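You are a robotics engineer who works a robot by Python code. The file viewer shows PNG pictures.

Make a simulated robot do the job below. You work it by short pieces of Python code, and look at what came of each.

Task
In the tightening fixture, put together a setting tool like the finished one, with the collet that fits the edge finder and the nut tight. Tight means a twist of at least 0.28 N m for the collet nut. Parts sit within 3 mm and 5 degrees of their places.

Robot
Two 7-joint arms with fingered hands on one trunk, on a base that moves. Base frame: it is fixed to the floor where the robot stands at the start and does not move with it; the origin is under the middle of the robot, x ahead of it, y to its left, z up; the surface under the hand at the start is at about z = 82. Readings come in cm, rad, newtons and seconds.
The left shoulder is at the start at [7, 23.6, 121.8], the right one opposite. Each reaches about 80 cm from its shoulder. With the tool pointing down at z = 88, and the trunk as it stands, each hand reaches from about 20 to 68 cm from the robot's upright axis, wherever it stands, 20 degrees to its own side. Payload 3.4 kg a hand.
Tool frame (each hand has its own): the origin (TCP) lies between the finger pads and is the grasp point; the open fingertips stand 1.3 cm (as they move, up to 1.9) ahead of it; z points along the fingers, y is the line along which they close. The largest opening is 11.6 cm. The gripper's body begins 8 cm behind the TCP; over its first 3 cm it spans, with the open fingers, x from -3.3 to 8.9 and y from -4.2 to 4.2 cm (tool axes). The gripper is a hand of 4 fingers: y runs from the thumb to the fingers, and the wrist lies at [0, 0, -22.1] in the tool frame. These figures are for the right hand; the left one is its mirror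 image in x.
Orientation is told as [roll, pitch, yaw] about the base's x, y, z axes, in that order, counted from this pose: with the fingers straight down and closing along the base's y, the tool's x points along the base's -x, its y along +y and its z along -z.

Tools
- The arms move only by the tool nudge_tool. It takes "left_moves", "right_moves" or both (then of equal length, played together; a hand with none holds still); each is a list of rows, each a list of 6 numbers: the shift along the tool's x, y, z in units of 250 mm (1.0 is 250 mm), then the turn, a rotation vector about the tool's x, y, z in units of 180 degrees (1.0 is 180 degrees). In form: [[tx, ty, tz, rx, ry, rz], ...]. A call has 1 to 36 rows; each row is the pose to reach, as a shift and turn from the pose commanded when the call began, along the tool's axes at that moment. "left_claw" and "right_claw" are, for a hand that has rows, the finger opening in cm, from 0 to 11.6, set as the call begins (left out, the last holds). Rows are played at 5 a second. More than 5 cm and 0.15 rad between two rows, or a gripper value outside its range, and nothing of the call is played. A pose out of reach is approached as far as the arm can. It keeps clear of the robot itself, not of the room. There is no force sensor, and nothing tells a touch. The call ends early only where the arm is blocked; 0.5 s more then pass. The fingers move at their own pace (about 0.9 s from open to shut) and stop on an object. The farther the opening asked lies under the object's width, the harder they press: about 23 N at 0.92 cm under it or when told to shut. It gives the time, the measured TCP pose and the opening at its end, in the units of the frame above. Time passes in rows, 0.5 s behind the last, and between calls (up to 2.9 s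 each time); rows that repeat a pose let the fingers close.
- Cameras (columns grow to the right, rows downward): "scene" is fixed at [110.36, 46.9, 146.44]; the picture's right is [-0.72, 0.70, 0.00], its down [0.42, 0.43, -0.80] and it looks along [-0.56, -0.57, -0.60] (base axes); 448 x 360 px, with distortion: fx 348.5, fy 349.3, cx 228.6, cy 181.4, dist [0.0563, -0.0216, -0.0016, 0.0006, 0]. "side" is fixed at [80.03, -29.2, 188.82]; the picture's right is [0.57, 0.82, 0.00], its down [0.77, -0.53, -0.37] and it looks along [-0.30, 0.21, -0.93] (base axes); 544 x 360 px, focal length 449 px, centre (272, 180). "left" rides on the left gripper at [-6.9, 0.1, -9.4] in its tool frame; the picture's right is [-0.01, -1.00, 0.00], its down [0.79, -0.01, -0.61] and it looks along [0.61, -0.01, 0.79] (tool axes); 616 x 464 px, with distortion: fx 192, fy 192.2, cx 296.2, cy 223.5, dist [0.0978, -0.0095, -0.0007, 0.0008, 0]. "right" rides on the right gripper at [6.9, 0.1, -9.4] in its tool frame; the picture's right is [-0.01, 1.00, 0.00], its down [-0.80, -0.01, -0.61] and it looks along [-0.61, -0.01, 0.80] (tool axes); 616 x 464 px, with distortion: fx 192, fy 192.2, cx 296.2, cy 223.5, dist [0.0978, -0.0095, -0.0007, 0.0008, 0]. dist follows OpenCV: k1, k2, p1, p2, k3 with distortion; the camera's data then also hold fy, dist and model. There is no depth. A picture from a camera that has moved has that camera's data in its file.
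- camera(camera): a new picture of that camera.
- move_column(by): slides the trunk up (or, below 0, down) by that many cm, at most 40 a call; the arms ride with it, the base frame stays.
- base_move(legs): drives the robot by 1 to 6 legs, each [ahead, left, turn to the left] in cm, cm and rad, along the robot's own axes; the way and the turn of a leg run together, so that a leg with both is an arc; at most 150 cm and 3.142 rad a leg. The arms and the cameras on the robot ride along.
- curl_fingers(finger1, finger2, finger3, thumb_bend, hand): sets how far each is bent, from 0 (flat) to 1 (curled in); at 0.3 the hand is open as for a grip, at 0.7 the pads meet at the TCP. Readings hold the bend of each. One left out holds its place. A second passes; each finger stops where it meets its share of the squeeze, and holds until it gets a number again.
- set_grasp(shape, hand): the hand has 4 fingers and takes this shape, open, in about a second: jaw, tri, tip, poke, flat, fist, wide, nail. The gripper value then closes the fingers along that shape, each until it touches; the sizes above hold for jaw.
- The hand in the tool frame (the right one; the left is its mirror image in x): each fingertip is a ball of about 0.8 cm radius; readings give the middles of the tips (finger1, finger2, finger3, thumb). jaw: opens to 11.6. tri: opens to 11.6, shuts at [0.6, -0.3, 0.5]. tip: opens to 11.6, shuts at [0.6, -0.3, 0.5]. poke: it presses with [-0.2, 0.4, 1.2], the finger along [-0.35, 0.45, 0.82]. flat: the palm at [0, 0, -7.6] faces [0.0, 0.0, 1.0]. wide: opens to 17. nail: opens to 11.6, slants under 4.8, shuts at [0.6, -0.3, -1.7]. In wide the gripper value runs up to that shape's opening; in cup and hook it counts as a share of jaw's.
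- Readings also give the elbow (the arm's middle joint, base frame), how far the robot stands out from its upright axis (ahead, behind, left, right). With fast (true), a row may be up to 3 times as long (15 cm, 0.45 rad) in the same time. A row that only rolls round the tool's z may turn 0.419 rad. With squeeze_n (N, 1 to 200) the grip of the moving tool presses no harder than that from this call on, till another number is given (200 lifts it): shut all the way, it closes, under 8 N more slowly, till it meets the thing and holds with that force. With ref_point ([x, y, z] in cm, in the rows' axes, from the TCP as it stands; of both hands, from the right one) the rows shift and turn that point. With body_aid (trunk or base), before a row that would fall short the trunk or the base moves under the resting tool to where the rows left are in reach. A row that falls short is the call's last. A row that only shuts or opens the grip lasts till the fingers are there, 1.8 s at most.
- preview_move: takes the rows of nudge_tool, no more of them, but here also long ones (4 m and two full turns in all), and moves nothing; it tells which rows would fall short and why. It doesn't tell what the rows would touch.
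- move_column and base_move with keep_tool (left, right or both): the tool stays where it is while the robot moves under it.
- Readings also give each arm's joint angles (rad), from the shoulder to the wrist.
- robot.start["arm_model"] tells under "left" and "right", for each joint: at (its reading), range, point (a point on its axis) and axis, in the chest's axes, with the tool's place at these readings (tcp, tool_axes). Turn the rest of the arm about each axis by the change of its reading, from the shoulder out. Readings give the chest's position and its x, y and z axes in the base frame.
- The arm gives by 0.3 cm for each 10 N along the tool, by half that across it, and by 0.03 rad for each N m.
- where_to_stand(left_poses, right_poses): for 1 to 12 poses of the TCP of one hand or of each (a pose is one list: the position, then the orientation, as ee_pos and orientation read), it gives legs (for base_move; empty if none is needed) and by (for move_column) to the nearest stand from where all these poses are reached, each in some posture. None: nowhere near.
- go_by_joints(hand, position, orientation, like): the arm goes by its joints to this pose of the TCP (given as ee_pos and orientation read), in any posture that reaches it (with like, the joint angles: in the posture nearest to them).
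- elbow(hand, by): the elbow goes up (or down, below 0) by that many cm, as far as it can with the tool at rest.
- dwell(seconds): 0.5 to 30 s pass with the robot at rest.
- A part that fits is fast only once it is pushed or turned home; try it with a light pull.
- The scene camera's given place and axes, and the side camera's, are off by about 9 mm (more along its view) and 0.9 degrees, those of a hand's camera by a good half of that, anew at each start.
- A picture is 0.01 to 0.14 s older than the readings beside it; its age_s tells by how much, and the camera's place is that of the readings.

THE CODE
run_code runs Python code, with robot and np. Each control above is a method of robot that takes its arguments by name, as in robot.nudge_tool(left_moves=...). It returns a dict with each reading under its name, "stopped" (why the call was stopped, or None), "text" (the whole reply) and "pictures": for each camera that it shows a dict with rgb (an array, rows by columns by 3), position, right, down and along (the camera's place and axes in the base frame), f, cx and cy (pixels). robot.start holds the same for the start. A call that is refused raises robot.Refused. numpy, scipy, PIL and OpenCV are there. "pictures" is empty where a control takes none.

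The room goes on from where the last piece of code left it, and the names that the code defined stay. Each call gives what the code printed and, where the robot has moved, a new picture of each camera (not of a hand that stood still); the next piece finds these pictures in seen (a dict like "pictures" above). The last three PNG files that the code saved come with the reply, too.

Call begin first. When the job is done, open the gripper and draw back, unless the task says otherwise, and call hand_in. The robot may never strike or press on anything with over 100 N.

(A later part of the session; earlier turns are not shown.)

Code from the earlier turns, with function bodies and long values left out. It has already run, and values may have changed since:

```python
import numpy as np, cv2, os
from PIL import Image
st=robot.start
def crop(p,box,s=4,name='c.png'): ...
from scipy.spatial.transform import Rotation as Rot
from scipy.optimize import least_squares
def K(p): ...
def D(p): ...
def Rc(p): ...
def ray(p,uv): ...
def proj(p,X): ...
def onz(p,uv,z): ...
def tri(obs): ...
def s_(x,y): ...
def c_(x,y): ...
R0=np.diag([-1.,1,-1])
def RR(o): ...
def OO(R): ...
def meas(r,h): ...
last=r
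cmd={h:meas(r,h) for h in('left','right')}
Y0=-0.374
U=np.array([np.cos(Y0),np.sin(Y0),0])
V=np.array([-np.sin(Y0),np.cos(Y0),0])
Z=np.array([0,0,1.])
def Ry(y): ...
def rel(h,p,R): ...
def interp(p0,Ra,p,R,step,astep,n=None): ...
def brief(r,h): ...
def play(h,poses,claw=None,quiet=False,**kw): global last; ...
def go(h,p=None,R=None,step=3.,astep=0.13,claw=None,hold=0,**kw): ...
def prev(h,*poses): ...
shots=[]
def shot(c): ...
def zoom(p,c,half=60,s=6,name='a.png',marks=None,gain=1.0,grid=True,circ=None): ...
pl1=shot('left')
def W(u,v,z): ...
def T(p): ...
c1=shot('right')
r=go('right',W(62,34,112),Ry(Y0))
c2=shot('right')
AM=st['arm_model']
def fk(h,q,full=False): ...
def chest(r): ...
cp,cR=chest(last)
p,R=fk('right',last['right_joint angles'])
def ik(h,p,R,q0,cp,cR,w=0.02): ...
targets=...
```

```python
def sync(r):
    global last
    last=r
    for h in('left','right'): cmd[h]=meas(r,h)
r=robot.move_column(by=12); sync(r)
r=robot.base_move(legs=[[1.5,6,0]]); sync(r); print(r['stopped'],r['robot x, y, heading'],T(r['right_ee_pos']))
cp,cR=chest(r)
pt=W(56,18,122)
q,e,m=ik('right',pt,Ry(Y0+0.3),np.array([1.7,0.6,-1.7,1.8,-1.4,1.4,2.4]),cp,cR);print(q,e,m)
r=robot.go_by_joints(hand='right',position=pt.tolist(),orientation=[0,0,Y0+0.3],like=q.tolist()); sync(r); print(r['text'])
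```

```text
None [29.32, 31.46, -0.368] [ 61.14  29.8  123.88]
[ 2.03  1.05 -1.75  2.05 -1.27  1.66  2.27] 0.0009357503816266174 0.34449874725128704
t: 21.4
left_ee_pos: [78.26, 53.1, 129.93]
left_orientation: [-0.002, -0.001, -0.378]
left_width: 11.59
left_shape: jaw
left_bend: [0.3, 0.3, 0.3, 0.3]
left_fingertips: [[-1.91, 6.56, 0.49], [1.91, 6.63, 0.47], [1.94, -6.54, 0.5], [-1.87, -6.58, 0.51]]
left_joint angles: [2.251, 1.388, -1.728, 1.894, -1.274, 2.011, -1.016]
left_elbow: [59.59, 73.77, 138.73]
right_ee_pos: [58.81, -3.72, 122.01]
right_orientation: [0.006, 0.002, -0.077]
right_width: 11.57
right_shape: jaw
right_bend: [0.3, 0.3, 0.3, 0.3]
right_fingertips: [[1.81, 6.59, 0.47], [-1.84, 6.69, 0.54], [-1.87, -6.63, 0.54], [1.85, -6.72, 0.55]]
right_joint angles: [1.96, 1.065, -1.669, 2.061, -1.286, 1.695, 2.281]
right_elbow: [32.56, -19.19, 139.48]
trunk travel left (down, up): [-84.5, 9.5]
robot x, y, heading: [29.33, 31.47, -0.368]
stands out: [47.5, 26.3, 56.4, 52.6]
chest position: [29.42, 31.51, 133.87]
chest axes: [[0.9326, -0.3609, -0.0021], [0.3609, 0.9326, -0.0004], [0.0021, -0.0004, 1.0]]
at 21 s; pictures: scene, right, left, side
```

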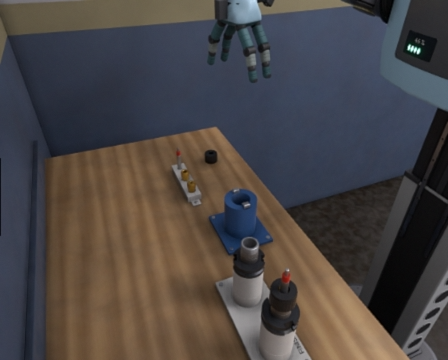

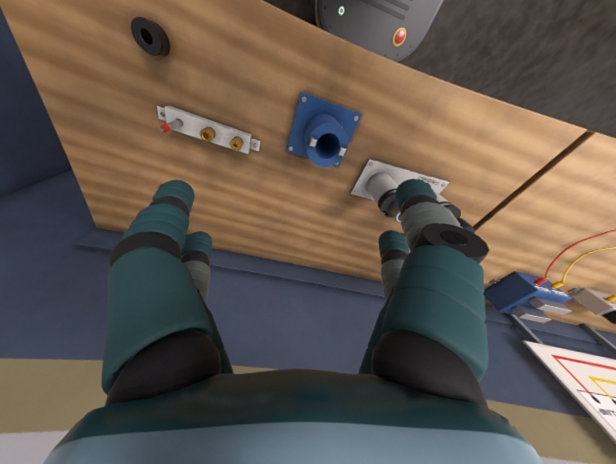

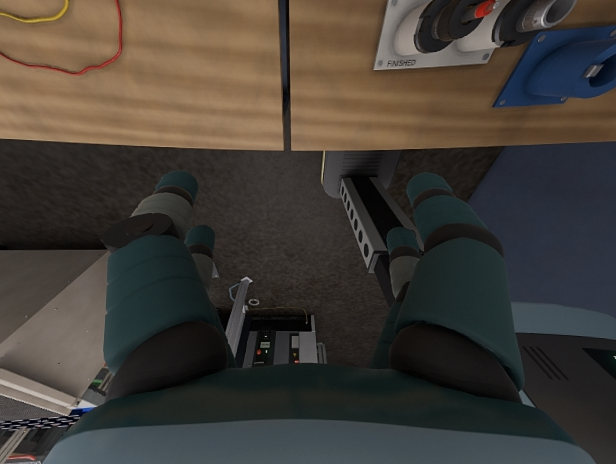

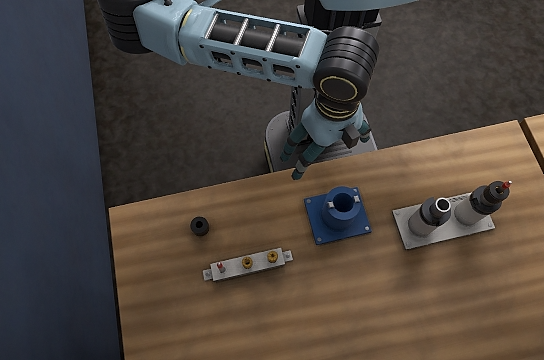

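```python
cmd['right']=(pt,Ry(Y0+0.3))
def play(h,poses,claw=None,quiet=False,**kw):
    global last
    for i in range(0,len(poses),36):
        ch=poses[i:i+36]
        a={h+'_moves':[[float(x) for x in rel(h,*q)] for q in ch]}
        if claw is not None and i==0: a[h+'_claw']=float(claw)
        r=robot.nudge_tool(**a,**kw); last=r
        cmd[h]=(np.array(ch[-1][0],float),ch[-1][1])
        if r['stopped'] or 'out of reach' in r['text']:
            print('STOPPED',r['text']); brief(r,h); cmd[h]=meas(r,h); raise RuntimeError('stopped')
    if not quiet: brief(r,h)
    return r
def brief(r,h):
    p,R=meas(r,h);pc,Rm=cmd[h]
    print(h,'t',r['t'],'uvz',T(p),'ori',np.round(np.array(r[h+'_orientation'])-[0,0,Y0],3).tolist(),'err',T(p-pc),'rerr',np.round(1000*T(Rot.from_matrix(R@Rm.T).as_rotvec())),'w',r[h+'_width'],'q7',r[h+'_joint angles'][6])
def Ya(a): return Ry(Y0+a)
def yawof(h): return (OO(cmd[h][1])[2]-Y0)
cal=[]
for (u,v,z,a) in [(57,25,110,0.1),(62,25,103,0.1),(57.3,25,101,0.8),(57.3,25,108,1.57),(57.3,27,100,1.57),(57.3,25,104,2.4),(55,25,101,3.14),(57,25,112,3.14),(57.3,25,103,3.9),(57.3,23,102,4.7),(57.3,25,112,4.7)]:
    r=go('right',W(u,v,z),Ya(a),hold=1); cal.append(shot('right'))
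def sheet(ps,name='a.png',cols=4,sc=0.6):
    ims=[cv2.resize(np.asarray(p['rgb']).astype(np.uint8)[:300],None,fx=sc,fy=sc,interpolation=cv2.INTER_AREA) for p in ps]
    while len(ims)%cols: ims.append(ims[0]*0)
    Image.fromarray(np.vstack([np.hstack(ims[i:i+cols]) for i in range(0,len(ims),cols)])).save(name)
sheet(cal,cols=3,sc=0.8)
```

```text
right t 23.1 uvz [ 56.95  25.12 110.07] ori [0.001, 0.002, 0.102] err [-0.05  0.12  0.07] rerr [1. 2. 2.] w 11.57 q7 2.658
right t 24.5 uvz [ 61.87  24.94 102.98] ori [0.003, 0.004, 0.104] err [-0.13 -0.06 -0.02] rerr [3. 4. 4.] w 11.57 q7 2.536
right t 26.3 uvz [ 57.28  25.12 100.87] ori [0.0, 0.0, 0.8] err [-0.02  0.12 -0.13] rerr [0. 0. 0.] w 11.57 q7 1.977
right t 28.1 uvz [ 57.45  25.01 107.99] ori [0.0, 0.0, 1.569] err [ 0.15  0.01 -0.01] rerr [ 0.  0. -1.] w 11.57 q7 1.187
right t 29.3 uvz [57.28 27.09 99.85] ori [0.001, 0.002, 1.568] err [-0.02  0.09 -0.15] rerr [-2.  1. -2.] w 11.57 q7 1.253
right t 31.3 uvz [ 57.25  25.01 104.01] ori [0.002, 0.0, 2.401] err [-0.05  0.01  0.01] rerr [-1.  1.  1.] w 11.57 q7 0.374
right t 33.0 uvz [ 55.18  25.14 101.21] ori [0.004, -0.002, 3.138] err [0.18 0.14 0.21] rerr [-4.  2. -2.] w 11.57 q7 -0.291
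right t 34.3 uvz [ 57.1   25.1  112.09] ori [0.001, -0.001, 3.145] err [0.1  0.1  0.09] rerr [-1.  1.  5.] w 11.57 q7 -0.389
right t 36.1 uvz [ 57.37  24.96 103.03] ori [-0.002, 0.003, -2.383] err [ 0.07 -0.04  0.03] rerr [ 4. -1.  0.] w 11.57 q7 -1.129
right t 38.3 uvz [ 57.38  22.87 101.94] ori [-0.006, -0.002, -1.584] err [ 0.08 -0.13 -0.06] rerr [-2.  6. -1.] w 11.57 q7 -1.972
right t 39.7 uvz [ 57.43  24.96 111.98] ori [-0.002, 0.0, -1.585] err [ 0.13 -0.04 -0.02] rerr [ 0.  2. -2.] w 11.57 q7 -1.957
at 40 s; pictures: scene, right, side, a.png
```

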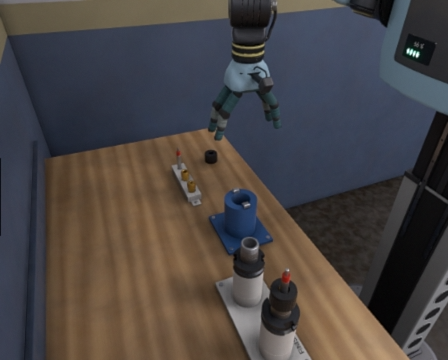

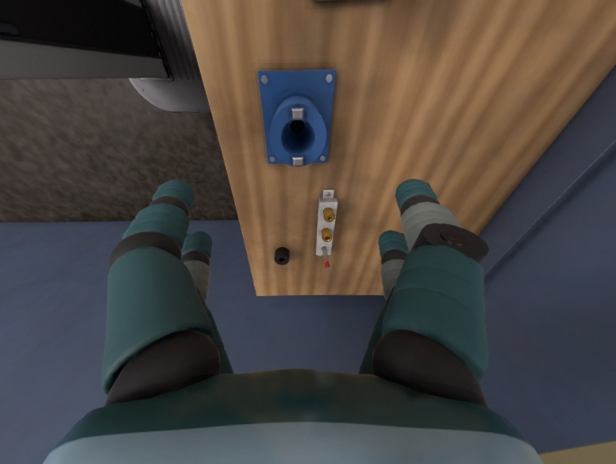

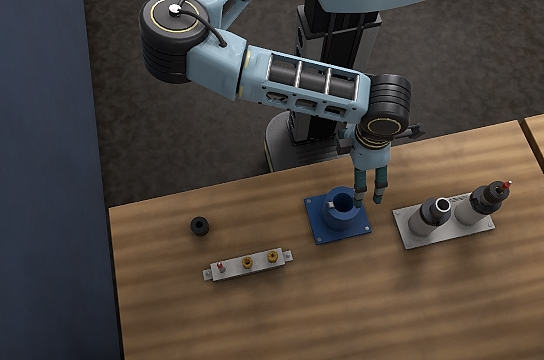

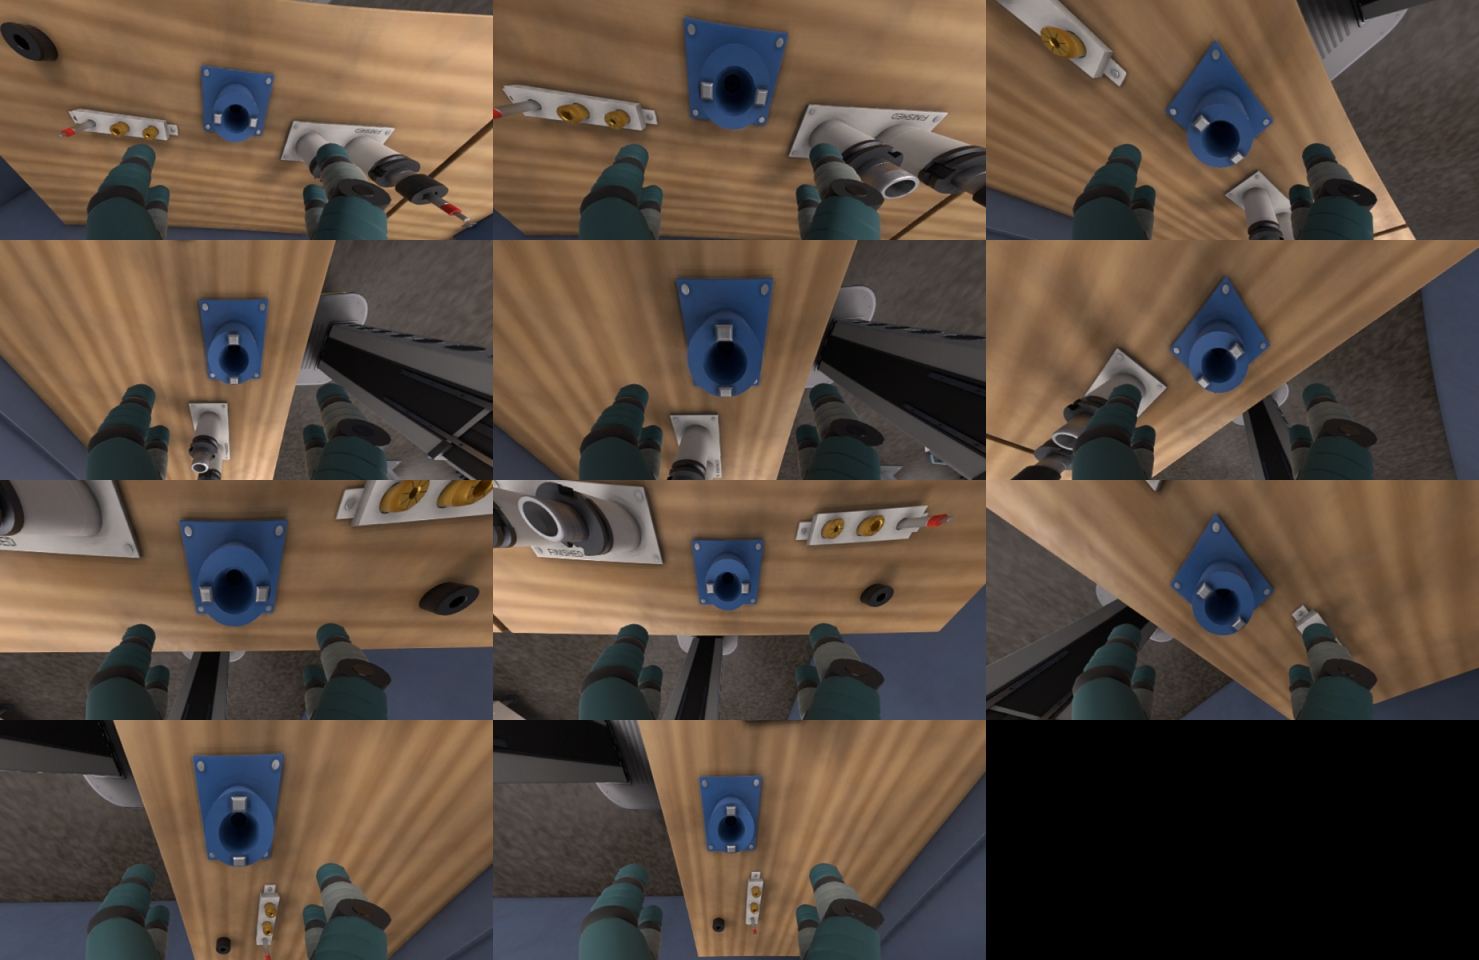

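```python
def tilt(au,av,a): return Rot.from_rotvec(U*au+V*av).as_matrix()@Ya(a)
r=go('right',W(57.3,25,110),Ya(3.14),quiet=True)
for (u,v,z,au,av,a) in [(57,24,106,0.45,0,3.14),(57,26,106,-0.35,0,3.14),(54,25,106,0,-0.4,3.14),(57.3,25,108,0,0,1.57),(57,22,105,0.5,0,1.57),(55,25,106,0,-0.4,1.2),(55,25,106,0,-0.45,0.3)]:
    r=go('right',W(u,v,z),tilt(au,av,a),hold=1); cal.append(shot('right'))
r=go('right',W(57.3,25,110),Ya(0.3))
sheet(cal[11:],cols=3,sc=0.8)
```

```text
right t 44.3 uvz [ 57.07  23.94 105.82] ori [-0.449, 0.0, 3.141] err [ 0.07 -0.06 -0.18] rerr [-1. -1.  1.] w 11.57 q7 -0.791
right t 46.5 uvz [ 57.1   26.01 105.96] ori [0.35, 0.002, 3.142] err [ 0.1   0.01 -0.04] rerr [-0. -1.  2.] w 11.57 q7 -0.197
right t 48.3 uvz [ 54.    25.   106.06] ori [0.0, 0.398, 3.141] err [ 0.   -0.    0.06] rerr [-1.  2.  1.] w 11.57 q7 0.129
right t 51.5 uvz [ 57.35  25.03 108.09] ori [0.003, -0.003, 1.572] err [0.05 0.03 0.09] rerr [3. 3. 2.] w 11.57 q7 1.182
right t 53.1 uvz [ 57.14  21.82 104.9 ] ori [-0.004, -0.5, 1.57] err [ 0.14 -0.18 -0.1 ] rerr [-0. -4. -2.] w 11.57 q7 0.653
right t 55.1 uvz [ 55.15  25.01 106.01] ori [-0.376, -0.144, 1.231] err [0.15 0.01 0.01] rerr [ 2. -1.  4.] w 11.57 q7 1.963
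right t 57.1 uvz [ 55.11  25.   105.97] ori [-0.14, -0.426, 0.33] err [ 0.11  0.   -0.03] rerr [ 1.  3. -0.] w 11.57 q7 2.862
right t 58.7 uvz [ 57.43  24.93 110.02] ori [0.001, 0.003, 0.299] err [ 0.13 -0.07  0.02] rerr [ 0.  3. -1.] w 11.57 q7 2.452
at 59 s; pictures: scene, right, side, a.png
```

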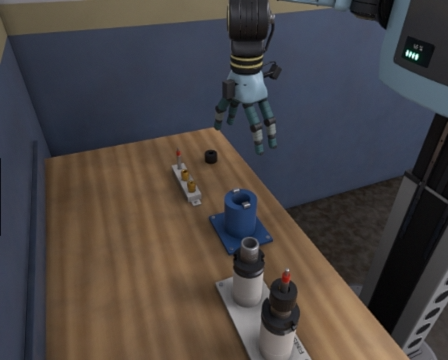

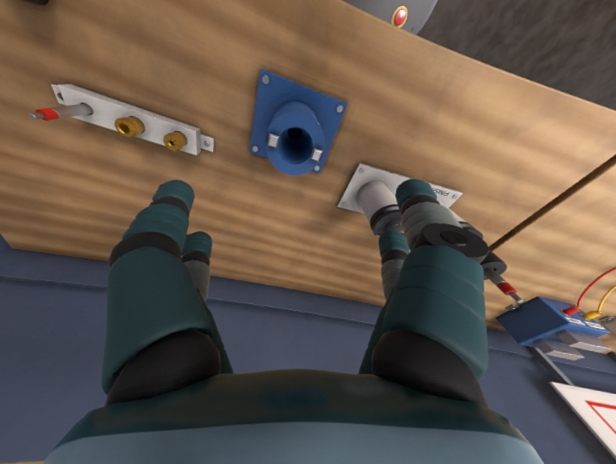

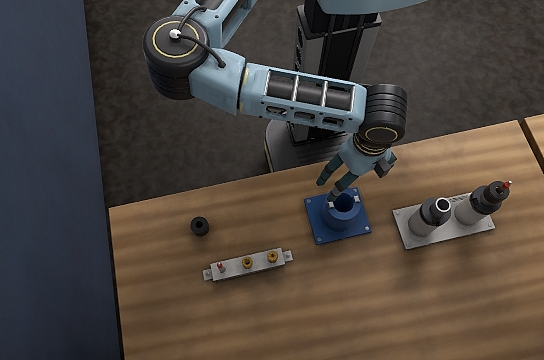

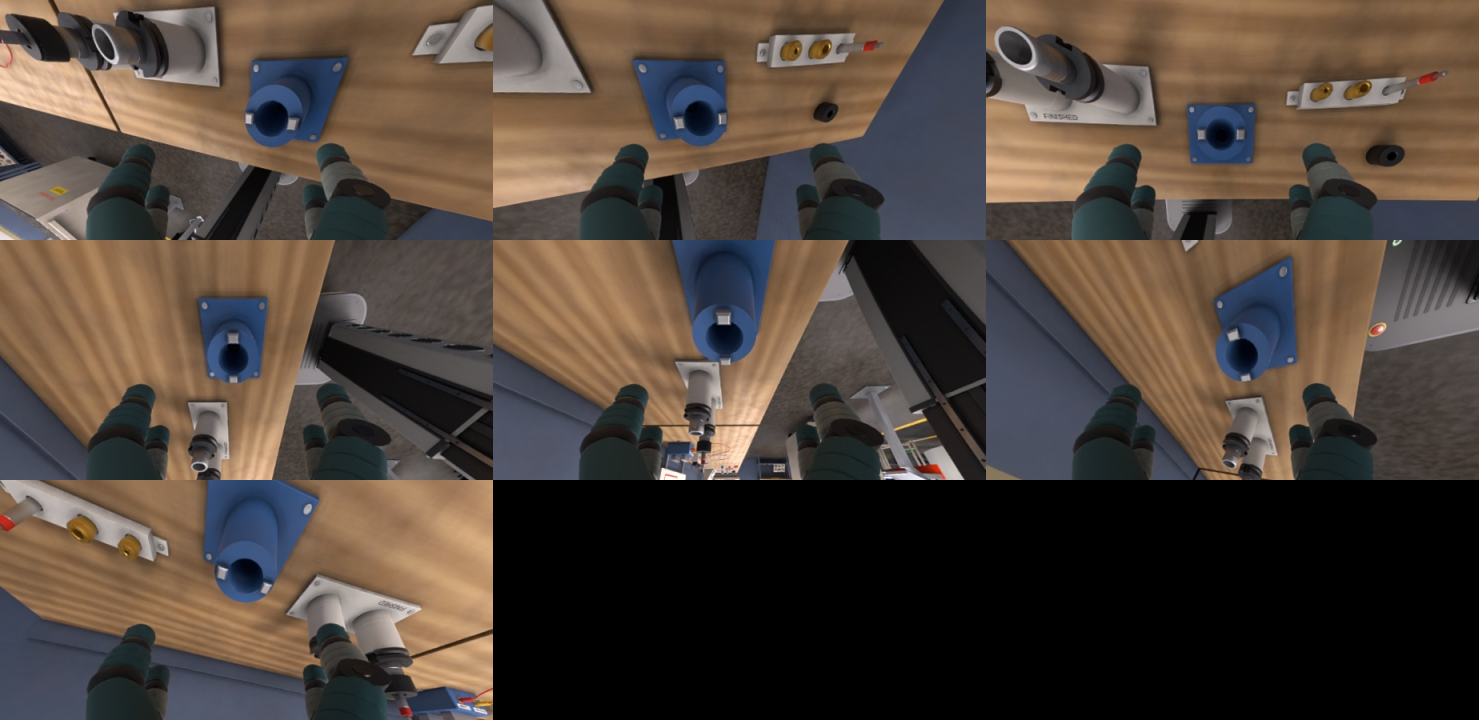

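```python
from scipy import ndimage as ndi
def blob(p,uv,rad):
    a=np.asarray(p['rgb']).astype(float)
    g=a[...,0]/(a[...,2]+5)   # red/blue ratio
    m=(g>0.74)&(g<1.2)&(a[...,0]>60)
    lab,n=ndi.label(m)
    best=None
    for i,sl in enumerate(ndi.find_objects(lab)):
        cy=(sl[0].start+sl[0].stop-1)/2;cx=(sl[1].start+sl[1].stop-1)/2
        if np.hypot(cx-uv[0],cy-uv[1])>rad: continue
        mm=lab==i+1;ar=mm.sum()
        if ar<10 or ar>900: continue
        ys,xs=np.nonzero(mm);c=np.array([xs.mean(),ys.mean()]);d=np.linalg.norm(c-uv)
        if ar/((sl[0].stop-sl[0].start)*(sl[1].stop-sl[1].start))<0.45: continue
        if best is None or d<best[0]: best=(d,c,ar)
    return None if best is None else best[1]
P0={'s1':W(52.3,19,82.9),'s2':W(52.3,31,82.9),'s3':W(62.3,19,82.9),'s4':W(62.3,31,82.9),'k1':W(57.3,22,92.9),'k2':W(57.3,28,92.9)}
obs=[]
for i,p in enumerate(cal):
    for k,X in P0.items():
        uv=proj(p,X)[0]
        if not(5<uv[0]<610 and 5<uv[1]<300): continue
        c=blob(p,uv,14)
        if c is not None: obs.append((i,k,c))
print(len(obs))
# nominal mount
Ms=[(p['tR'].T@(p['position']-p['tp']),Rc(p)@p['tR']) for p in cal]
t_n=np.mean([m[0] for m in Ms],0);R_n=Rot.from_matrix(np.array([m[1] for m in Ms])).mean().as_matrix()
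print(t_n,np.std([m[0] for m in Ms],0),R_n)
keys=list(P0)
def campose(tp,tR,x):
    return tp+tR@(t_n+x[:3]),Rot.from_rotvec(x[3:6]).as_matrix()@R_n@tR.T
def withcam(p,pos,Rm):
    q=dict(p);q['position']=pos;q['right'],q['down'],q['along']=Rm;return q
def res(x,obs,ret=False):
    X=x[6:24].reshape(6,3);e=x[24:].reshape(-1,6);out=[]
    cs=[withcam(p,*campose(p['tp']+e[i,:3],Rot.from_rotvec(e[i,3:]).as_matrix()@p['tR'],x)) for i,p in enumerate(cal)]
    for i,k,c in obs: out.append((proj(cs[i],X[keys.index(k)])[0]-c)/(0.35 if k[0]=='s' else 0.8))
    if ret: return np.array(out)
    return np.r_[np.ravel(out),(e[:,:3]/0.06).ravel(),(e[:,3:]/0.002).ravel(),x[:3]/0.5,x[3:6]/0.01]
x0=np.r_[np.zeros(6),np.ravel([P0[k] for k in keys]),np.zeros(6*len(cal))]
s=least_squares(res,x0,args=(obs,),loss='soft_l1',x_scale='jac')
rr=np.linalg.norm(res(s.x,obs,True),axis=1);print(np.sort(rr)[::-1][:15])
obs=[o for o,e in zip(obs,rr) if e<3]
s=least_squares(res,s.x,args=(obs,),x_scale='jac')
cov=np.linalg.inv(s.jac.T@s.jac);sd=np.sqrt(np.diag(cov))
print('mount',s.x[:3],s.x[3:6]*1000,'sd',sd[:3],sd[3:6]*1000,len(obs),np.sqrt(np.mean(res(s.x,obs,True)**2)))
for k,X in zip(keys,s.x[6:24].reshape(6,3)): print(k,T(X))
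e=s.x[24:].reshape(-1,6);print(e.std(0)*[1,1,1,1000,1000,1000])
XR=s.x[:6].copy()
```

```text
85
[ 6.93  0.03 -9.52] [0.09 0.13 0.1 ] [[-0.01  1.   -0.  ]
 [-0.79 -0.01 -0.61]
 [-0.61 -0.    0.8 ]]
[34.06 29.4   2.46  2.04  2.02  1.94  1.79  1.51  1.22  1.12  1.08  1.08  1.03  0.99  0.95]
mount [0.28 0.02 0.29] [-1.43 -8.78 -0.17] sd [0.09 0.05 0.13] [2.39 2.79 3.54] 83 0.43810557957156165
s1 [52.76 19.26 83.18]
s2 [52.81 31.13 83.2 ]
s3 [62.67 19.21 83.2 ]
s4 [62.7  31.08 83.25]
k1 [57.7  22.21 92.93]
k2 [57.76 28.16 93.03]
[0.04 0.04 0.02 0.86 0.83 0.4 ]
at 59 s; pictures: none, as the robot has not moved
```

```python
cm=[(W(u,v,z),Ya(a)) for (u,v,z,a) in [(57,25,110,0.1),(62,25,103,0.1),(57.3,25,101,0.8),(57.3,25,108,1.57),(57.3,27,100,1.57),(57.3,25,104,2.4),(55,25,101,3.14),(57,25,112,3.14),(57.3,25,103,3.9),(57.3,23,102,4.7),(57.3,25,112,4.7)]]+[(W(u,v,z),tilt(au,av,a)) for (u,v,z,au,av,a) in [(57,24,106,0.45,0,3.14),(57,26,106,-0.35,0,3.14),(54,25,106,0,-0.4,3.14),(57.3,25,108,0,0,1.57),(57,22,105,0.5,0,1.57),(55,25,106,0,-0.4,1.2),(55,25,106,0,-0.45,0.3)]]
for p,c in zip(cal,cm):
    p['mp'],p['mR']=p['tp'],p['tR']; p['cp'],p['cR']=c
    p['pR']=Rc(p).T@R_n; p['pp']=p['position']-p['pR']@t_n
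    print(T(p['mp']-c[0]),T(p['pp']-c[0]),np.round(1000*T(Rot.from_matrix(p['mR']@c[1].T).as_rotvec())),np.round(1000*T(Rot.from_matrix(p['pR']@c[1].T).as_rotvec())))
def res2(x): return res(np.r_[x,np.zeros(6*len(cal))],obs)
for nm in 'mpca':
    for p in cal:
        if nm=='a': p['tp']=(p['mp']+p['pp']+p['cp'])/3; p['tR']=Rot.from_matrix(np.array([p['mR'],p['pR'],p['cR']])).mean().as_matrix()
        else: p['tp'],p['tR']=p[nm+'p'],p[nm+'R']
    s2=least_squares(res2,s.x[:24],x_scale='jac'); print(nm,s2.cost,s2.x[:3],s2.x[3:6]*1000,T(s2.x[6:24].reshape(6,3)[4:].mean(0)))
```

```text
[-0.05  0.12  0.07] [0.01 0.07 0.  ] [1. 2. 2.] [2. 3. 4.]
[-0.13 -0.06 -0.02] [ 0.06 -0.06  0.03] [3. 4. 4.] [2. 4. 3.]
[-0.02  0.12 -0.13] [ 0.14 -0.05 -0.09] [ 0.  0. -0.] [-2.  2.  2.]
[ 0.15  0.01 -0.01] [ 0.12 -0.08 -0.04] [ 0.  0. -1.] [-0. -1. -0.]
[-0.02  0.09 -0.15] [-0.03 -0.07  0.07] [-2.  1. -2.] [-1.  2. -1.]
[-0.05  0.01  0.01] [-0.02  0.   -0.01] [-1.  1.  1.] [-1.  0.  0.]
[0.18 0.14 0.21] [ 0.12 -0.14  0.08] [-4.  2. -2.] [-6.  3. -2.]
[0.1  0.1  0.09] [ 0.09 -0.03 -0.01] [-1.  1.  5.] [-2. -1.  1.]
[ 0.07 -0.04  0.03] [ 0.01 -0.04 -0.17] [ 4. -1.  0.] [ 2.  0. -0.]
[ 0.08 -0.13 -0.06] [ 0.12 -0.07 -0.05] [-2.  6. -1.] [-1.  4.  1.]
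[ 0.13 -0.04 -0.02] [ 0.2  -0.01  0.11] [ 0.  2. -2.] [-0.  1. -1.]
[ 0.07 -0.06 -0.18] [ 0.04  0.12 -0.06] [-1. -1.  1.] [1. 1. 3.]
[ 0.1   0.01 -0.04] [-0.04 -0.23  0.04] [-0. -1.  2.] [ 0. -3.  2.]
[ 0.   -0.    0.06] [-0.01 -0.03  0.  ] [-1.  2.  1.] [0. 2. 0.]
[0.05 0.03 0.09] [ 0.03 -0.05  0.02] [3. 3. 2.] [3. 2. 3.]
[ 0.14 -0.18 -0.1 ] [ 0.19 -0.12 -0.05] [-0. -4. -2.] [-0. -5. -2.]
[0.15 0.01 0.01] [ 0.09 -0.04  0.12] [ 2. -1.  4.] [ 4. -2.  2.]
[ 0.11  0.   -0.03] [ 0.04 -0.23 -0.01] [ 1.  3. -0.] [ 2.  2. -1.]
m 170.91902048481424 [0.38 0.   0.43] [ 3.38 -8.82 -1.62] [57.72 25.18 92.87]
p 152.13151484321108 [ 0.56 -0.05 -0.27] [  3.42 -12.58   4.1 ] [57.74 25.12 93.02]
c 128.6056162575105 [ 0.55 -0.01 -0.08] [  2.39 -10.36  -0.15] [57.7  25.18 92.84]
a 51.83976661117825 [ 0.48 -0.02  0.06] [  3.12 -10.58   0.78] [57.72 25.16 92.92]
at 59 s; pictures: none, as the robot has not moved
```

```python
def res3(x):
    out=res(x,obs); n=len(cal); k=2*len(obs)
    out[k:k+3*n]*=1.5; out[k+3*n:k+6*n]*=1.6
    return out
s=least_squares(res3,s.x,x_scale='jac'); XR=s.x[:6].copy(); print(XR[:3],XR[3:]*1000,t_n+XR[:3])
Xf=s.x[6:24].reshape(6,3)
for k,X in zip(keys,Xf): print(k,T(X))
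e=s.x[24:].reshape(-1,6)
calc=[withcam(p,*campose(p['tp']+e[i,:3],Rot.from_rotvec(e[i,3:]).as_matrix()@p['tR'],XR)) for i,p in enumerate(cal)]
def rs(free=True):
    p=shot('right')
    pR=Rc(p).T@R_n; pp=p['position']-pR@t_n
    Ps=[p['tp'],pp]+([cmd['right'][0]] if free else []);Rs=[p['tR'],pR]+([cmd['right'][1]] if free else [])
    p['tp']=np.mean(Ps,0);p['tR']=Rot.from_matrix(np.array(Rs)).mean().as_matrix()
    p.update(withcam(p,*campose(p['tp'],p['tR'],XR))); return p
print(prev('right',(W(64.6,44,110),Ya(0.3)),(W(66,44,104),Ya(0.3)),(W(64.6,44,104),Ya(1.57)),(W(64.6,44,104),Ya(3.1)),(W(64.6,52,111),Ya(3.1))))
hv=[]
for (u,v,z,a) in [(64.6,44,110,0.3),(66,44,103,0.3),(64.6,44,104,1.0),(64.6,44,104,1.57),(64.6,44,109,2.3),(64.6,44,109,3.1)]:
    r=go('right',W(u,v,z),Ya(a),hold=1); hv.append(rs())
sheet(hv,cols=3,sc=0.8)
```

```text
[0.37 0.   0.11] [  0.22 -10.03   1.14] [ 7.3   0.03 -9.41]
s1 [52.74 19.19 83.21]
s2 [52.77 31.13 83.22]
s3 [62.69 19.16 83.24]
s4 [62.7  31.09 83.28]
k1 [57.69 22.16 92.99]
k2 [57.74 28.15 93.06]
every row is in reach
right fingertips at the last pose, as now bent (base frame): [[78.2, 18.0, 110.5], [74.7, 19.5, 110.5], [80.0, 31.6, 110.5], [83.5, 30.1, 110.5]]
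right t 61.2 uvz [ 64.57  43.87 109.7 ] ori [-0.001, 0.003, 0.299] err [-0.03 -0.13 -0.3 ] rerr [-2.  3. -1.] w 11.57 q7 2.456
right t 62.4 uvz [ 65.97  44.13 103.02] ori [-0.001, 0.005, 0.299] err [-0.03  0.13  0.02] rerr [-2.  4. -1.] w 11.57 q7 2.391
right t 64.2 uvz [ 64.68  43.95 103.83] ori [0.001, 0.005, 0.999] err [ 0.08 -0.05 -0.17] rerr [-4.  4. -1.] w 11.57 q7 1.751
right t 65.8 uvz [ 64.56  43.97 103.96] ori [0.004, 0.003, 1.571] err [-0.04 -0.03 -0.04] rerr [-3.  4.  1.] w 11.57 q7 1.175
right t 67.5 uvz [ 64.63  43.99 109.1 ] ori [0.005, -0.001, 2.296] err [ 0.03 -0.01  0.1 ] rerr [-3.  4. -4.] w 11.57 q7 0.454
right t 69.4 uvz [ 64.62  43.98 109.09] ori [0.003, -0.001, 3.099] err [ 0.02 -0.02  0.09] rerr [-3.  1. -1.] w 11.57 q7 -0.344
at 69 s; pictures: scene, right, side, a.png
```

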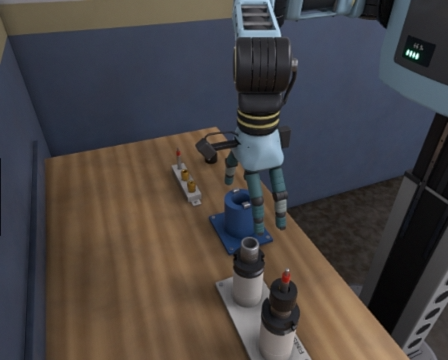

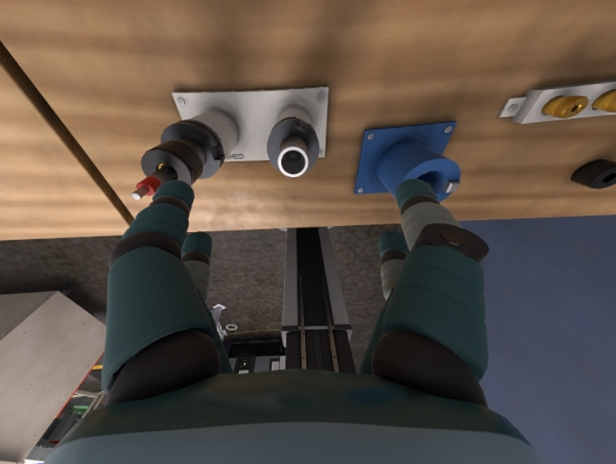

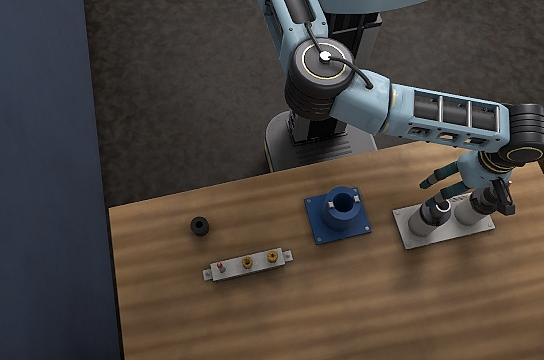

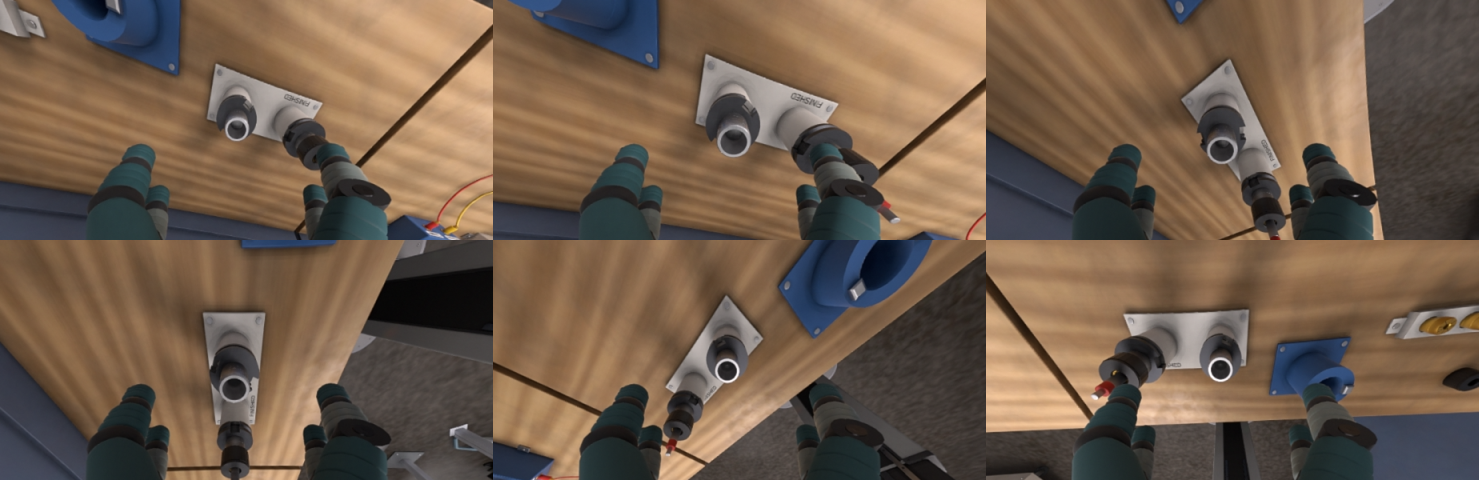

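```python
def samp(p,uv):
    a=np.asarray(p['rgb']).astype(float)
    return np.stack([ndi.map_coordinates(a[...,c],[uv[:,1],uv[:,0]],order=3,mode='nearest') for c in range(3)],-1)
def circ(c,r,n=72,R=None,a0=0,a1=2*np.pi):
    t=np.linspace(a0,a1,n,endpoint=False); e1,e2=(U,V) if R is None else (R[:,0],R[:,1])
    return c+r*(np.outer(np.cos(t),e1)+np.outer(np.sin(t),e2))
def edges(p,c,r,w=3,n=60,R=None,sign=0,thr=3):
    uv=proj(p,circ(c,r,n,R));tg=np.roll(uv,-1,0)-np.roll(uv,1,0);nn=np.c_[tg[:,1],-tg[:,0]];nn/=np.linalg.norm(nn,axis=1)[:,None]
    if np.mean(np.sum(nn*(uv-uv.mean(0)),1))<0: nn=-nn
    ss=np.arange(-w,w+.01,.2)
    I=samp(p,(uv[:,None]+ss[None,:,None]*nn[:,None]).reshape(-1,2)).reshape(n,len(ss),3)
    G=ndi.gaussian_filter1d(I,2,axis=1,order=1)*5
    g=np.linalg.norm(G,axis=2)/1.7 if sign==0 else sign*G.mean(2)
    k=g.argmax(1);ok=(g.max(1)>thr)&(k>0)&(k<len(ss)-1)
    return (uv+ss[k][:,None]*nn)[ok]
def rays(p,uv):
    n=cv2.undistortPointsIter(np.array(uv,float)[:,None],K(p),D(p),None,None,(3,100,1e-9))[:,0]
    d=np.c_[n,np.ones(len(n))]@Rc(p); return d/np.linalg.norm(d,axis=1)[:,None]
def fitc(ps,c,r,ws=(4,2.5,1.5),sign=0,fixz=False,fixr=False,R=None,thr=3,pr=True):
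    x=np.r_[c,r].astype(float);nrm=Z if R is None else R[:,2]
    for w in ws:
        E=[edges(p,x[:3],x[3],w,sign=sign,R=R,thr=thr) for p in ps]; Ds=[rays(p,e) if len(e) else np.zeros((0,3)) for p,e in zip(ps,E)]
        def f(y):
            o=[]
            for p,d in zip(ps,Ds):
                t=((y[:3]-p['position'])@nrm)/(d@nrm);X=p['position']+d*t[:,None]
                o.append((np.linalg.norm(X-y[:3],axis=1)-y[3])/t*p['f'])
            return np.r_[np.concatenate(o),(y[:3]-c)@nrm*(1e3 if fixz else 0.01),(y[3]-r)*(1e3 if fixr else 0.01)]
        so=least_squares(f,x,loss='cauchy',f_scale=0.5);x=so.x
    if pr: print('uvz',T(x[:3]),'dia %.2f'%(2*x[3]),'mad %.2f'%np.median(abs(so.fun)),'n',len(so.fun))
    return x[:3],x[3]
def ortho(p,c,half=4,px=50,gain=1.4,circs=(),R=None):
    n=int(2*half*px);g=(np.arange(n)+.5)/px-half;A,B=np.meshgrid(g,g)
    e1,e2=(-V,-U) if R is None else R
    X=c+A.ravel()[:,None]*e1+B.ravel()[:,None]*e2   # image right=-V, down=-U (robot's view)
    uv=proj(p,X).astype(np.float32)
    a=cv2.remap(np.asarray(p['rgb']).astype(np.uint8),uv[:,0].reshape(n,n),uv[:,1].reshape(n,n),cv2.INTER_CUBIC)
    a=(255*(a/255.)**(1/gain)).astype(np.uint8)
    m=n//2
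    for k in range(-int(half),int(half)+1):
        cv2.line(a,(m+k*px,0),(m+k*px,8),(255,255,0),1);cv2.line(a,(0,m+k*px),(8,m+k*px),(255,255,0),1)
    cv2.drawMarker(a,(m,m),(0,255,0),cv2.MARKER_CROSS,10,1)
    for r_ in circs:
        for t in np.arange(0,6.28,0.15): cv2.circle(a,(int(round(m+r_*px*np.cos(t))),int(round(m+r_*px*np.sin(t)))),1,(0,255,0),-1)
    return a
def tile(ims,name='a.png',cols=3):
    ims=list(ims)
    while len(ims)%cols: ims.append(ims[0]*0)
    Image.fromarray(np.vstack([np.hstack(ims[i:i+cols]) for i in range(0,len(ims),cols)])).save(name)
print('fixture');FC,fr=fitc(calc,W(57.7,25.15,92.2),2.0); fitc(calc,FC,3.75)
print('nose');HC,hr=fitc(hv,W(64.8,44,98.4),1.6,sign=-1); fitc(hv,HC,1.2,sign=1)
tile([ortho(p,HC,4,55,circs=(hr,)) for p in hv],'a.png')
tile([ortho(p,HC-Z*4,4,55,gain=2,circs=(3.15,)) for p in hv],'b.png')
tile([ortho(p,FC,4.5,50,circs=(fr,)) for p in [calc[i] for i in(1,2,4,6,8,9)]],'c.png')
```

```text
fixture
uvz [57.71 25.17 92.51] dia 4.65 mad 0.28 n 1079
uvz [57.74 25.13 92.42] dia 7.94 mad 0.12 n 1024
nose
uvz [64.72 44.13 98.51] dia 3.17 mad 0.28 n 362
uvz [64.75 44.1  98.59] dia 2.50 mad 0.28 n 362
at 69 s; pictures: a.png, b.png, c.png
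```

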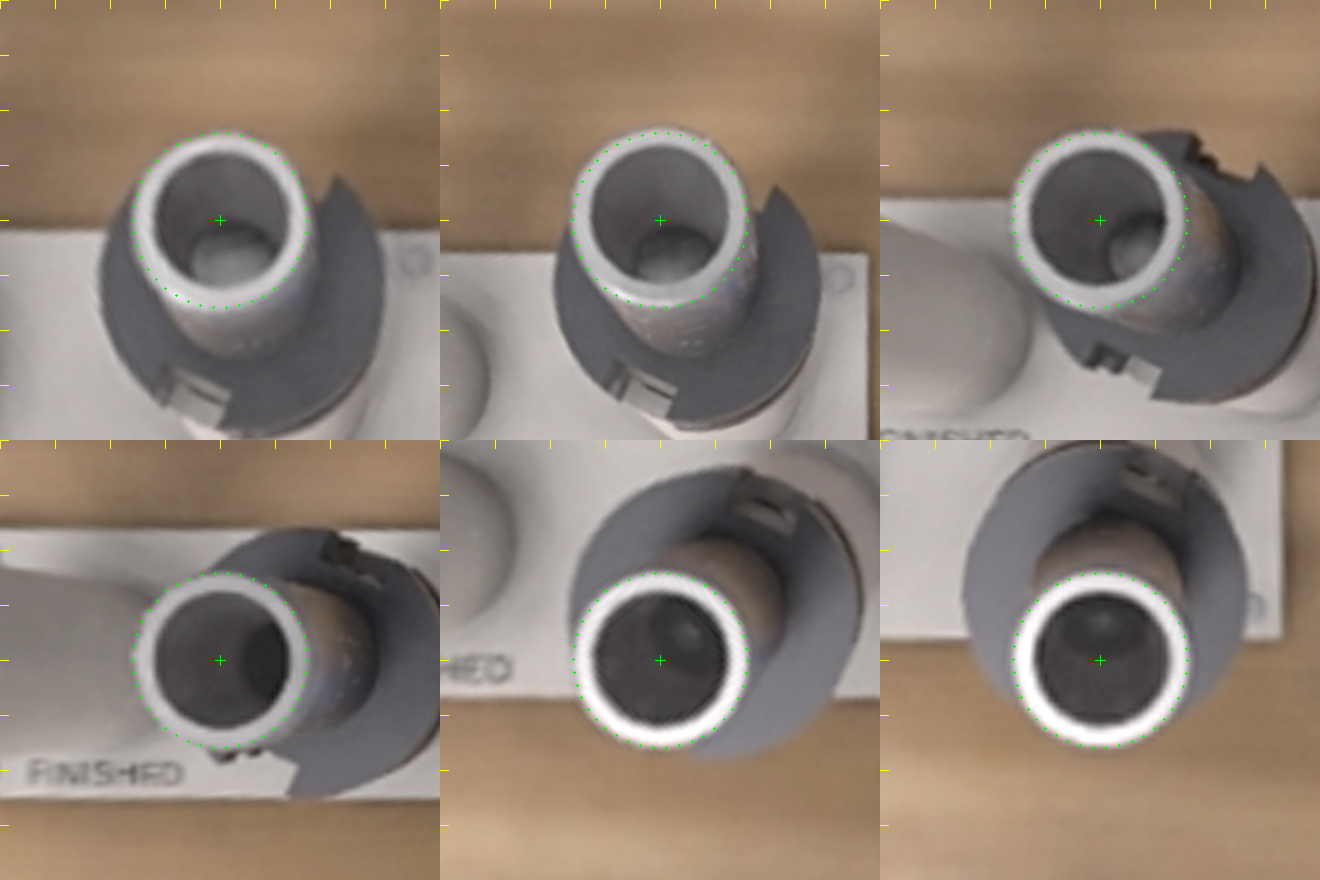

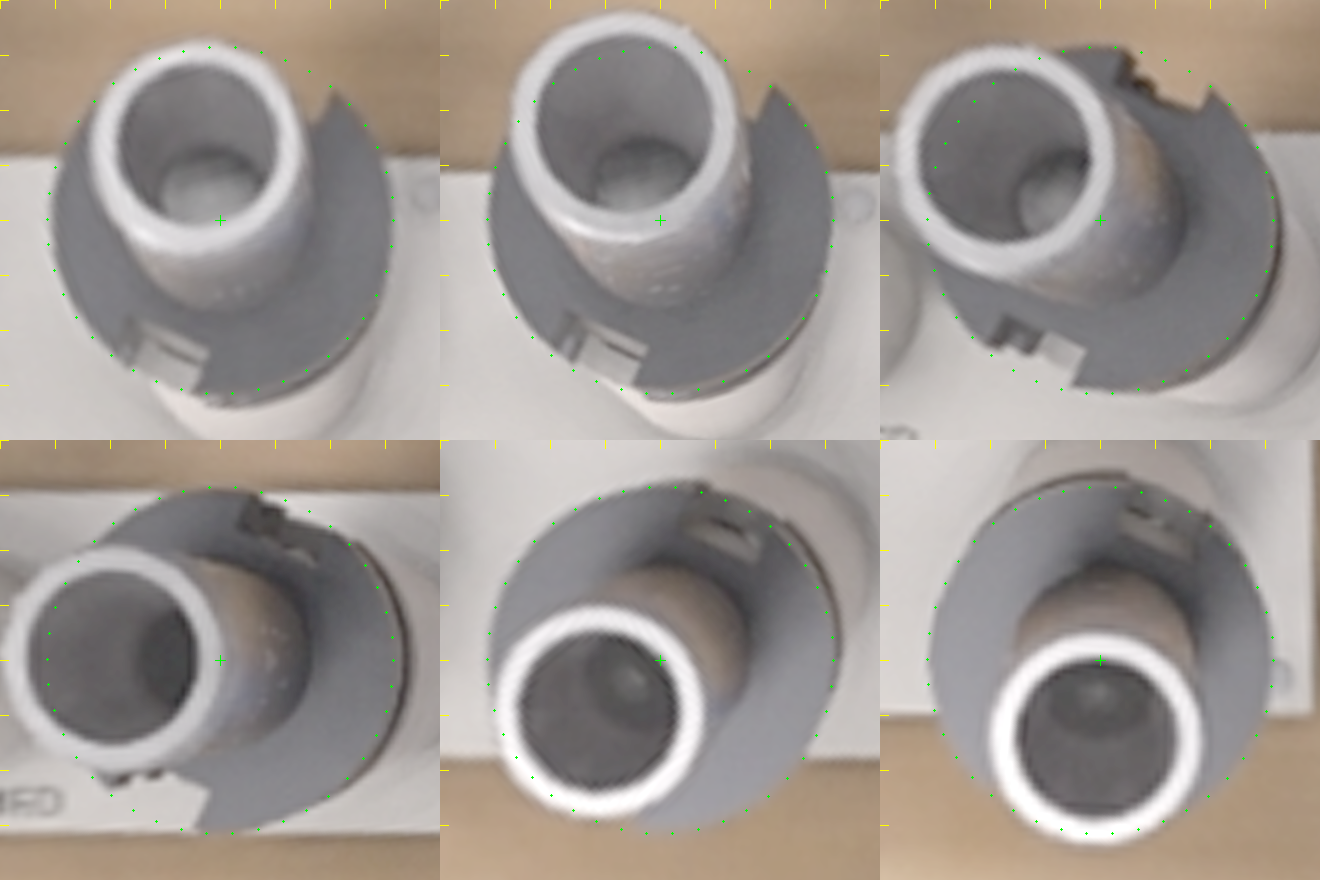

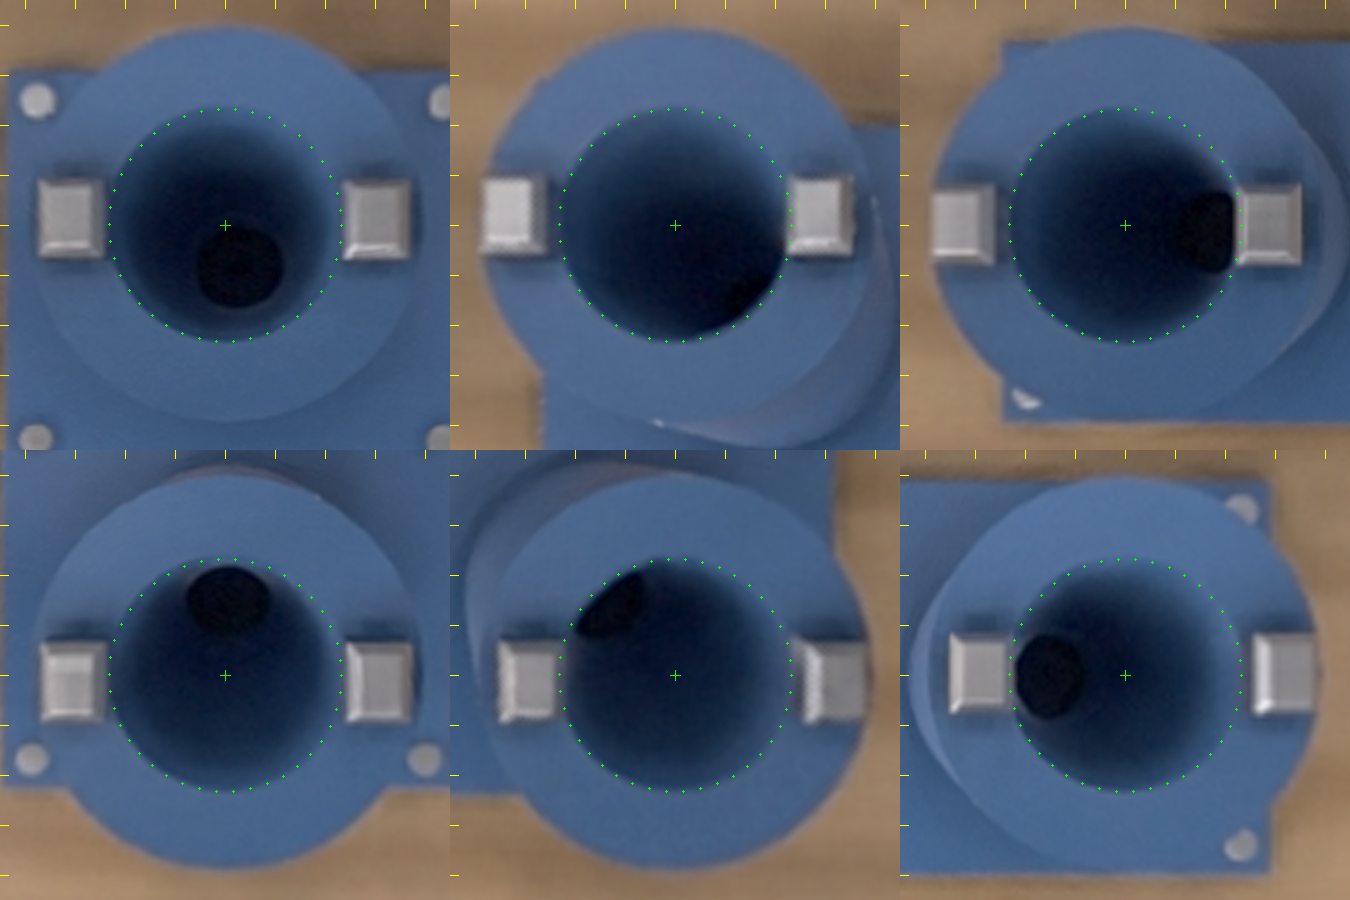

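```python
fv=[]
print(prev('right',(W(64.6,52,111),Ya(3.1)),(W(58,52,111),Ya(3.1)),(W(64.7,46,108),Ya(1.57))))
for (u,v,z,a) in [(64.6,52,111,3.1),(60,50,111,2.3),(64.7,48,110,1.57),(64.7,43,104,1.57)]:
    r=go('right',W(u,v,z),Ya(a),hold=1); fv.append(rs())
r=go('right',W(62,30,108),Ya(1.0),quiet=True)
r=go('right',W(64,10,104),Ya(0.0),quiet=True)
rv=[]
for (u,v,z,a) in [(66,4,96,0.0),(66,-2,96,0.0),(64.7,2,95,0.8),(64.7,4,95,1.57),(64.7,3,95,2.4),(62,2,96,3.14),(62,-4,96,3.14)]:
    r=go('right',W(u,v,z),Ya(a),hold=1); rv.append(rs())
sheet(fv+rv,cols=3,sc=0.8)
```

```text
every row is in reach
right fingertips at the last pose, as now bent (base frame): [[70.2, 19.8, 107.5], [71.6, 23.4, 107.5], [83.9, 18.5, 107.5], [82.5, 15.0, 107.5]]
right t 70.7 uvz [ 64.41  51.96 110.96] ori [0.003, -0.001, 3.097] err [-0.19 -0.04 -0.04] rerr [-3.  1. -3.] w 11.57 q7 -0.396
right t 72.9 uvz [ 60.07  50.05 111.08] ori [0.006, 0.002, 2.303] err [0.07 0.05 0.08] rerr [-5.  3.  3.] w 11.57 q7 0.6
right t 74.6 uvz [ 64.62  48.05 109.98] ori [0.007, 0.003, 1.569] err [-0.08  0.05 -0.02] rerr [-3.  7. -1.] w 11.57 q7 1.162
right t 75.7 uvz [ 64.81  42.91 104.04] ori [0.005, 0.003, 1.571] err [ 0.11 -0.09  0.04] rerr [-3.  5.  1.] w 11.57 q7 1.169
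right t 81.5 uvz [66.1   3.9  96.03] ori [0.002, 0.0, 0.005] err [ 0.1  -0.1   0.03] rerr [2. 0. 5.] w 11.57 q7 1.998
right t 82.6 uvz [66.02 -1.79 95.93] ori [0.002, -0.001, 0.005] err [ 0.02  0.21 -0.07] rerr [ 2. -1.  5.] w 11.57 q7 1.817
right t 84.6 uvz [64.62  1.91 95.01] ori [0.0, 0.002, 0.8] err [-0.08 -0.09  0.01] rerr [-1.  1.  0.] w 11.57 q7 1.169
right t 86.4 uvz [64.59  3.93 94.95] ori [0.005, -0.004, 1.571] err [-0.11 -0.07 -0.05] rerr [4. 5. 1.] w 11.57 q7 0.456
right t 88.5 uvz [64.8   2.98 95.15] ori [0.002, 0.002, 2.401] err [ 0.1  -0.02  0.15] rerr [-3. -0.  1.] w 11.57 q7 -0.4
right t 90.3 uvz [61.9   2.05 95.97] ori [0.004, 0.004, 3.139] err [-0.1   0.05 -0.03] rerr [-4. -4. -1.] w 11.57 q7 -1.108
right t 91.5 uvz [62.08 -4.01 96.17] ori [0.003, 0.001, 3.138] err [ 0.08 -0.01  0.17] rerr [-3. -1. -2.] w 11.57 q7 -1.307
at 92 s; pictures: scene, right, side, a.png
```

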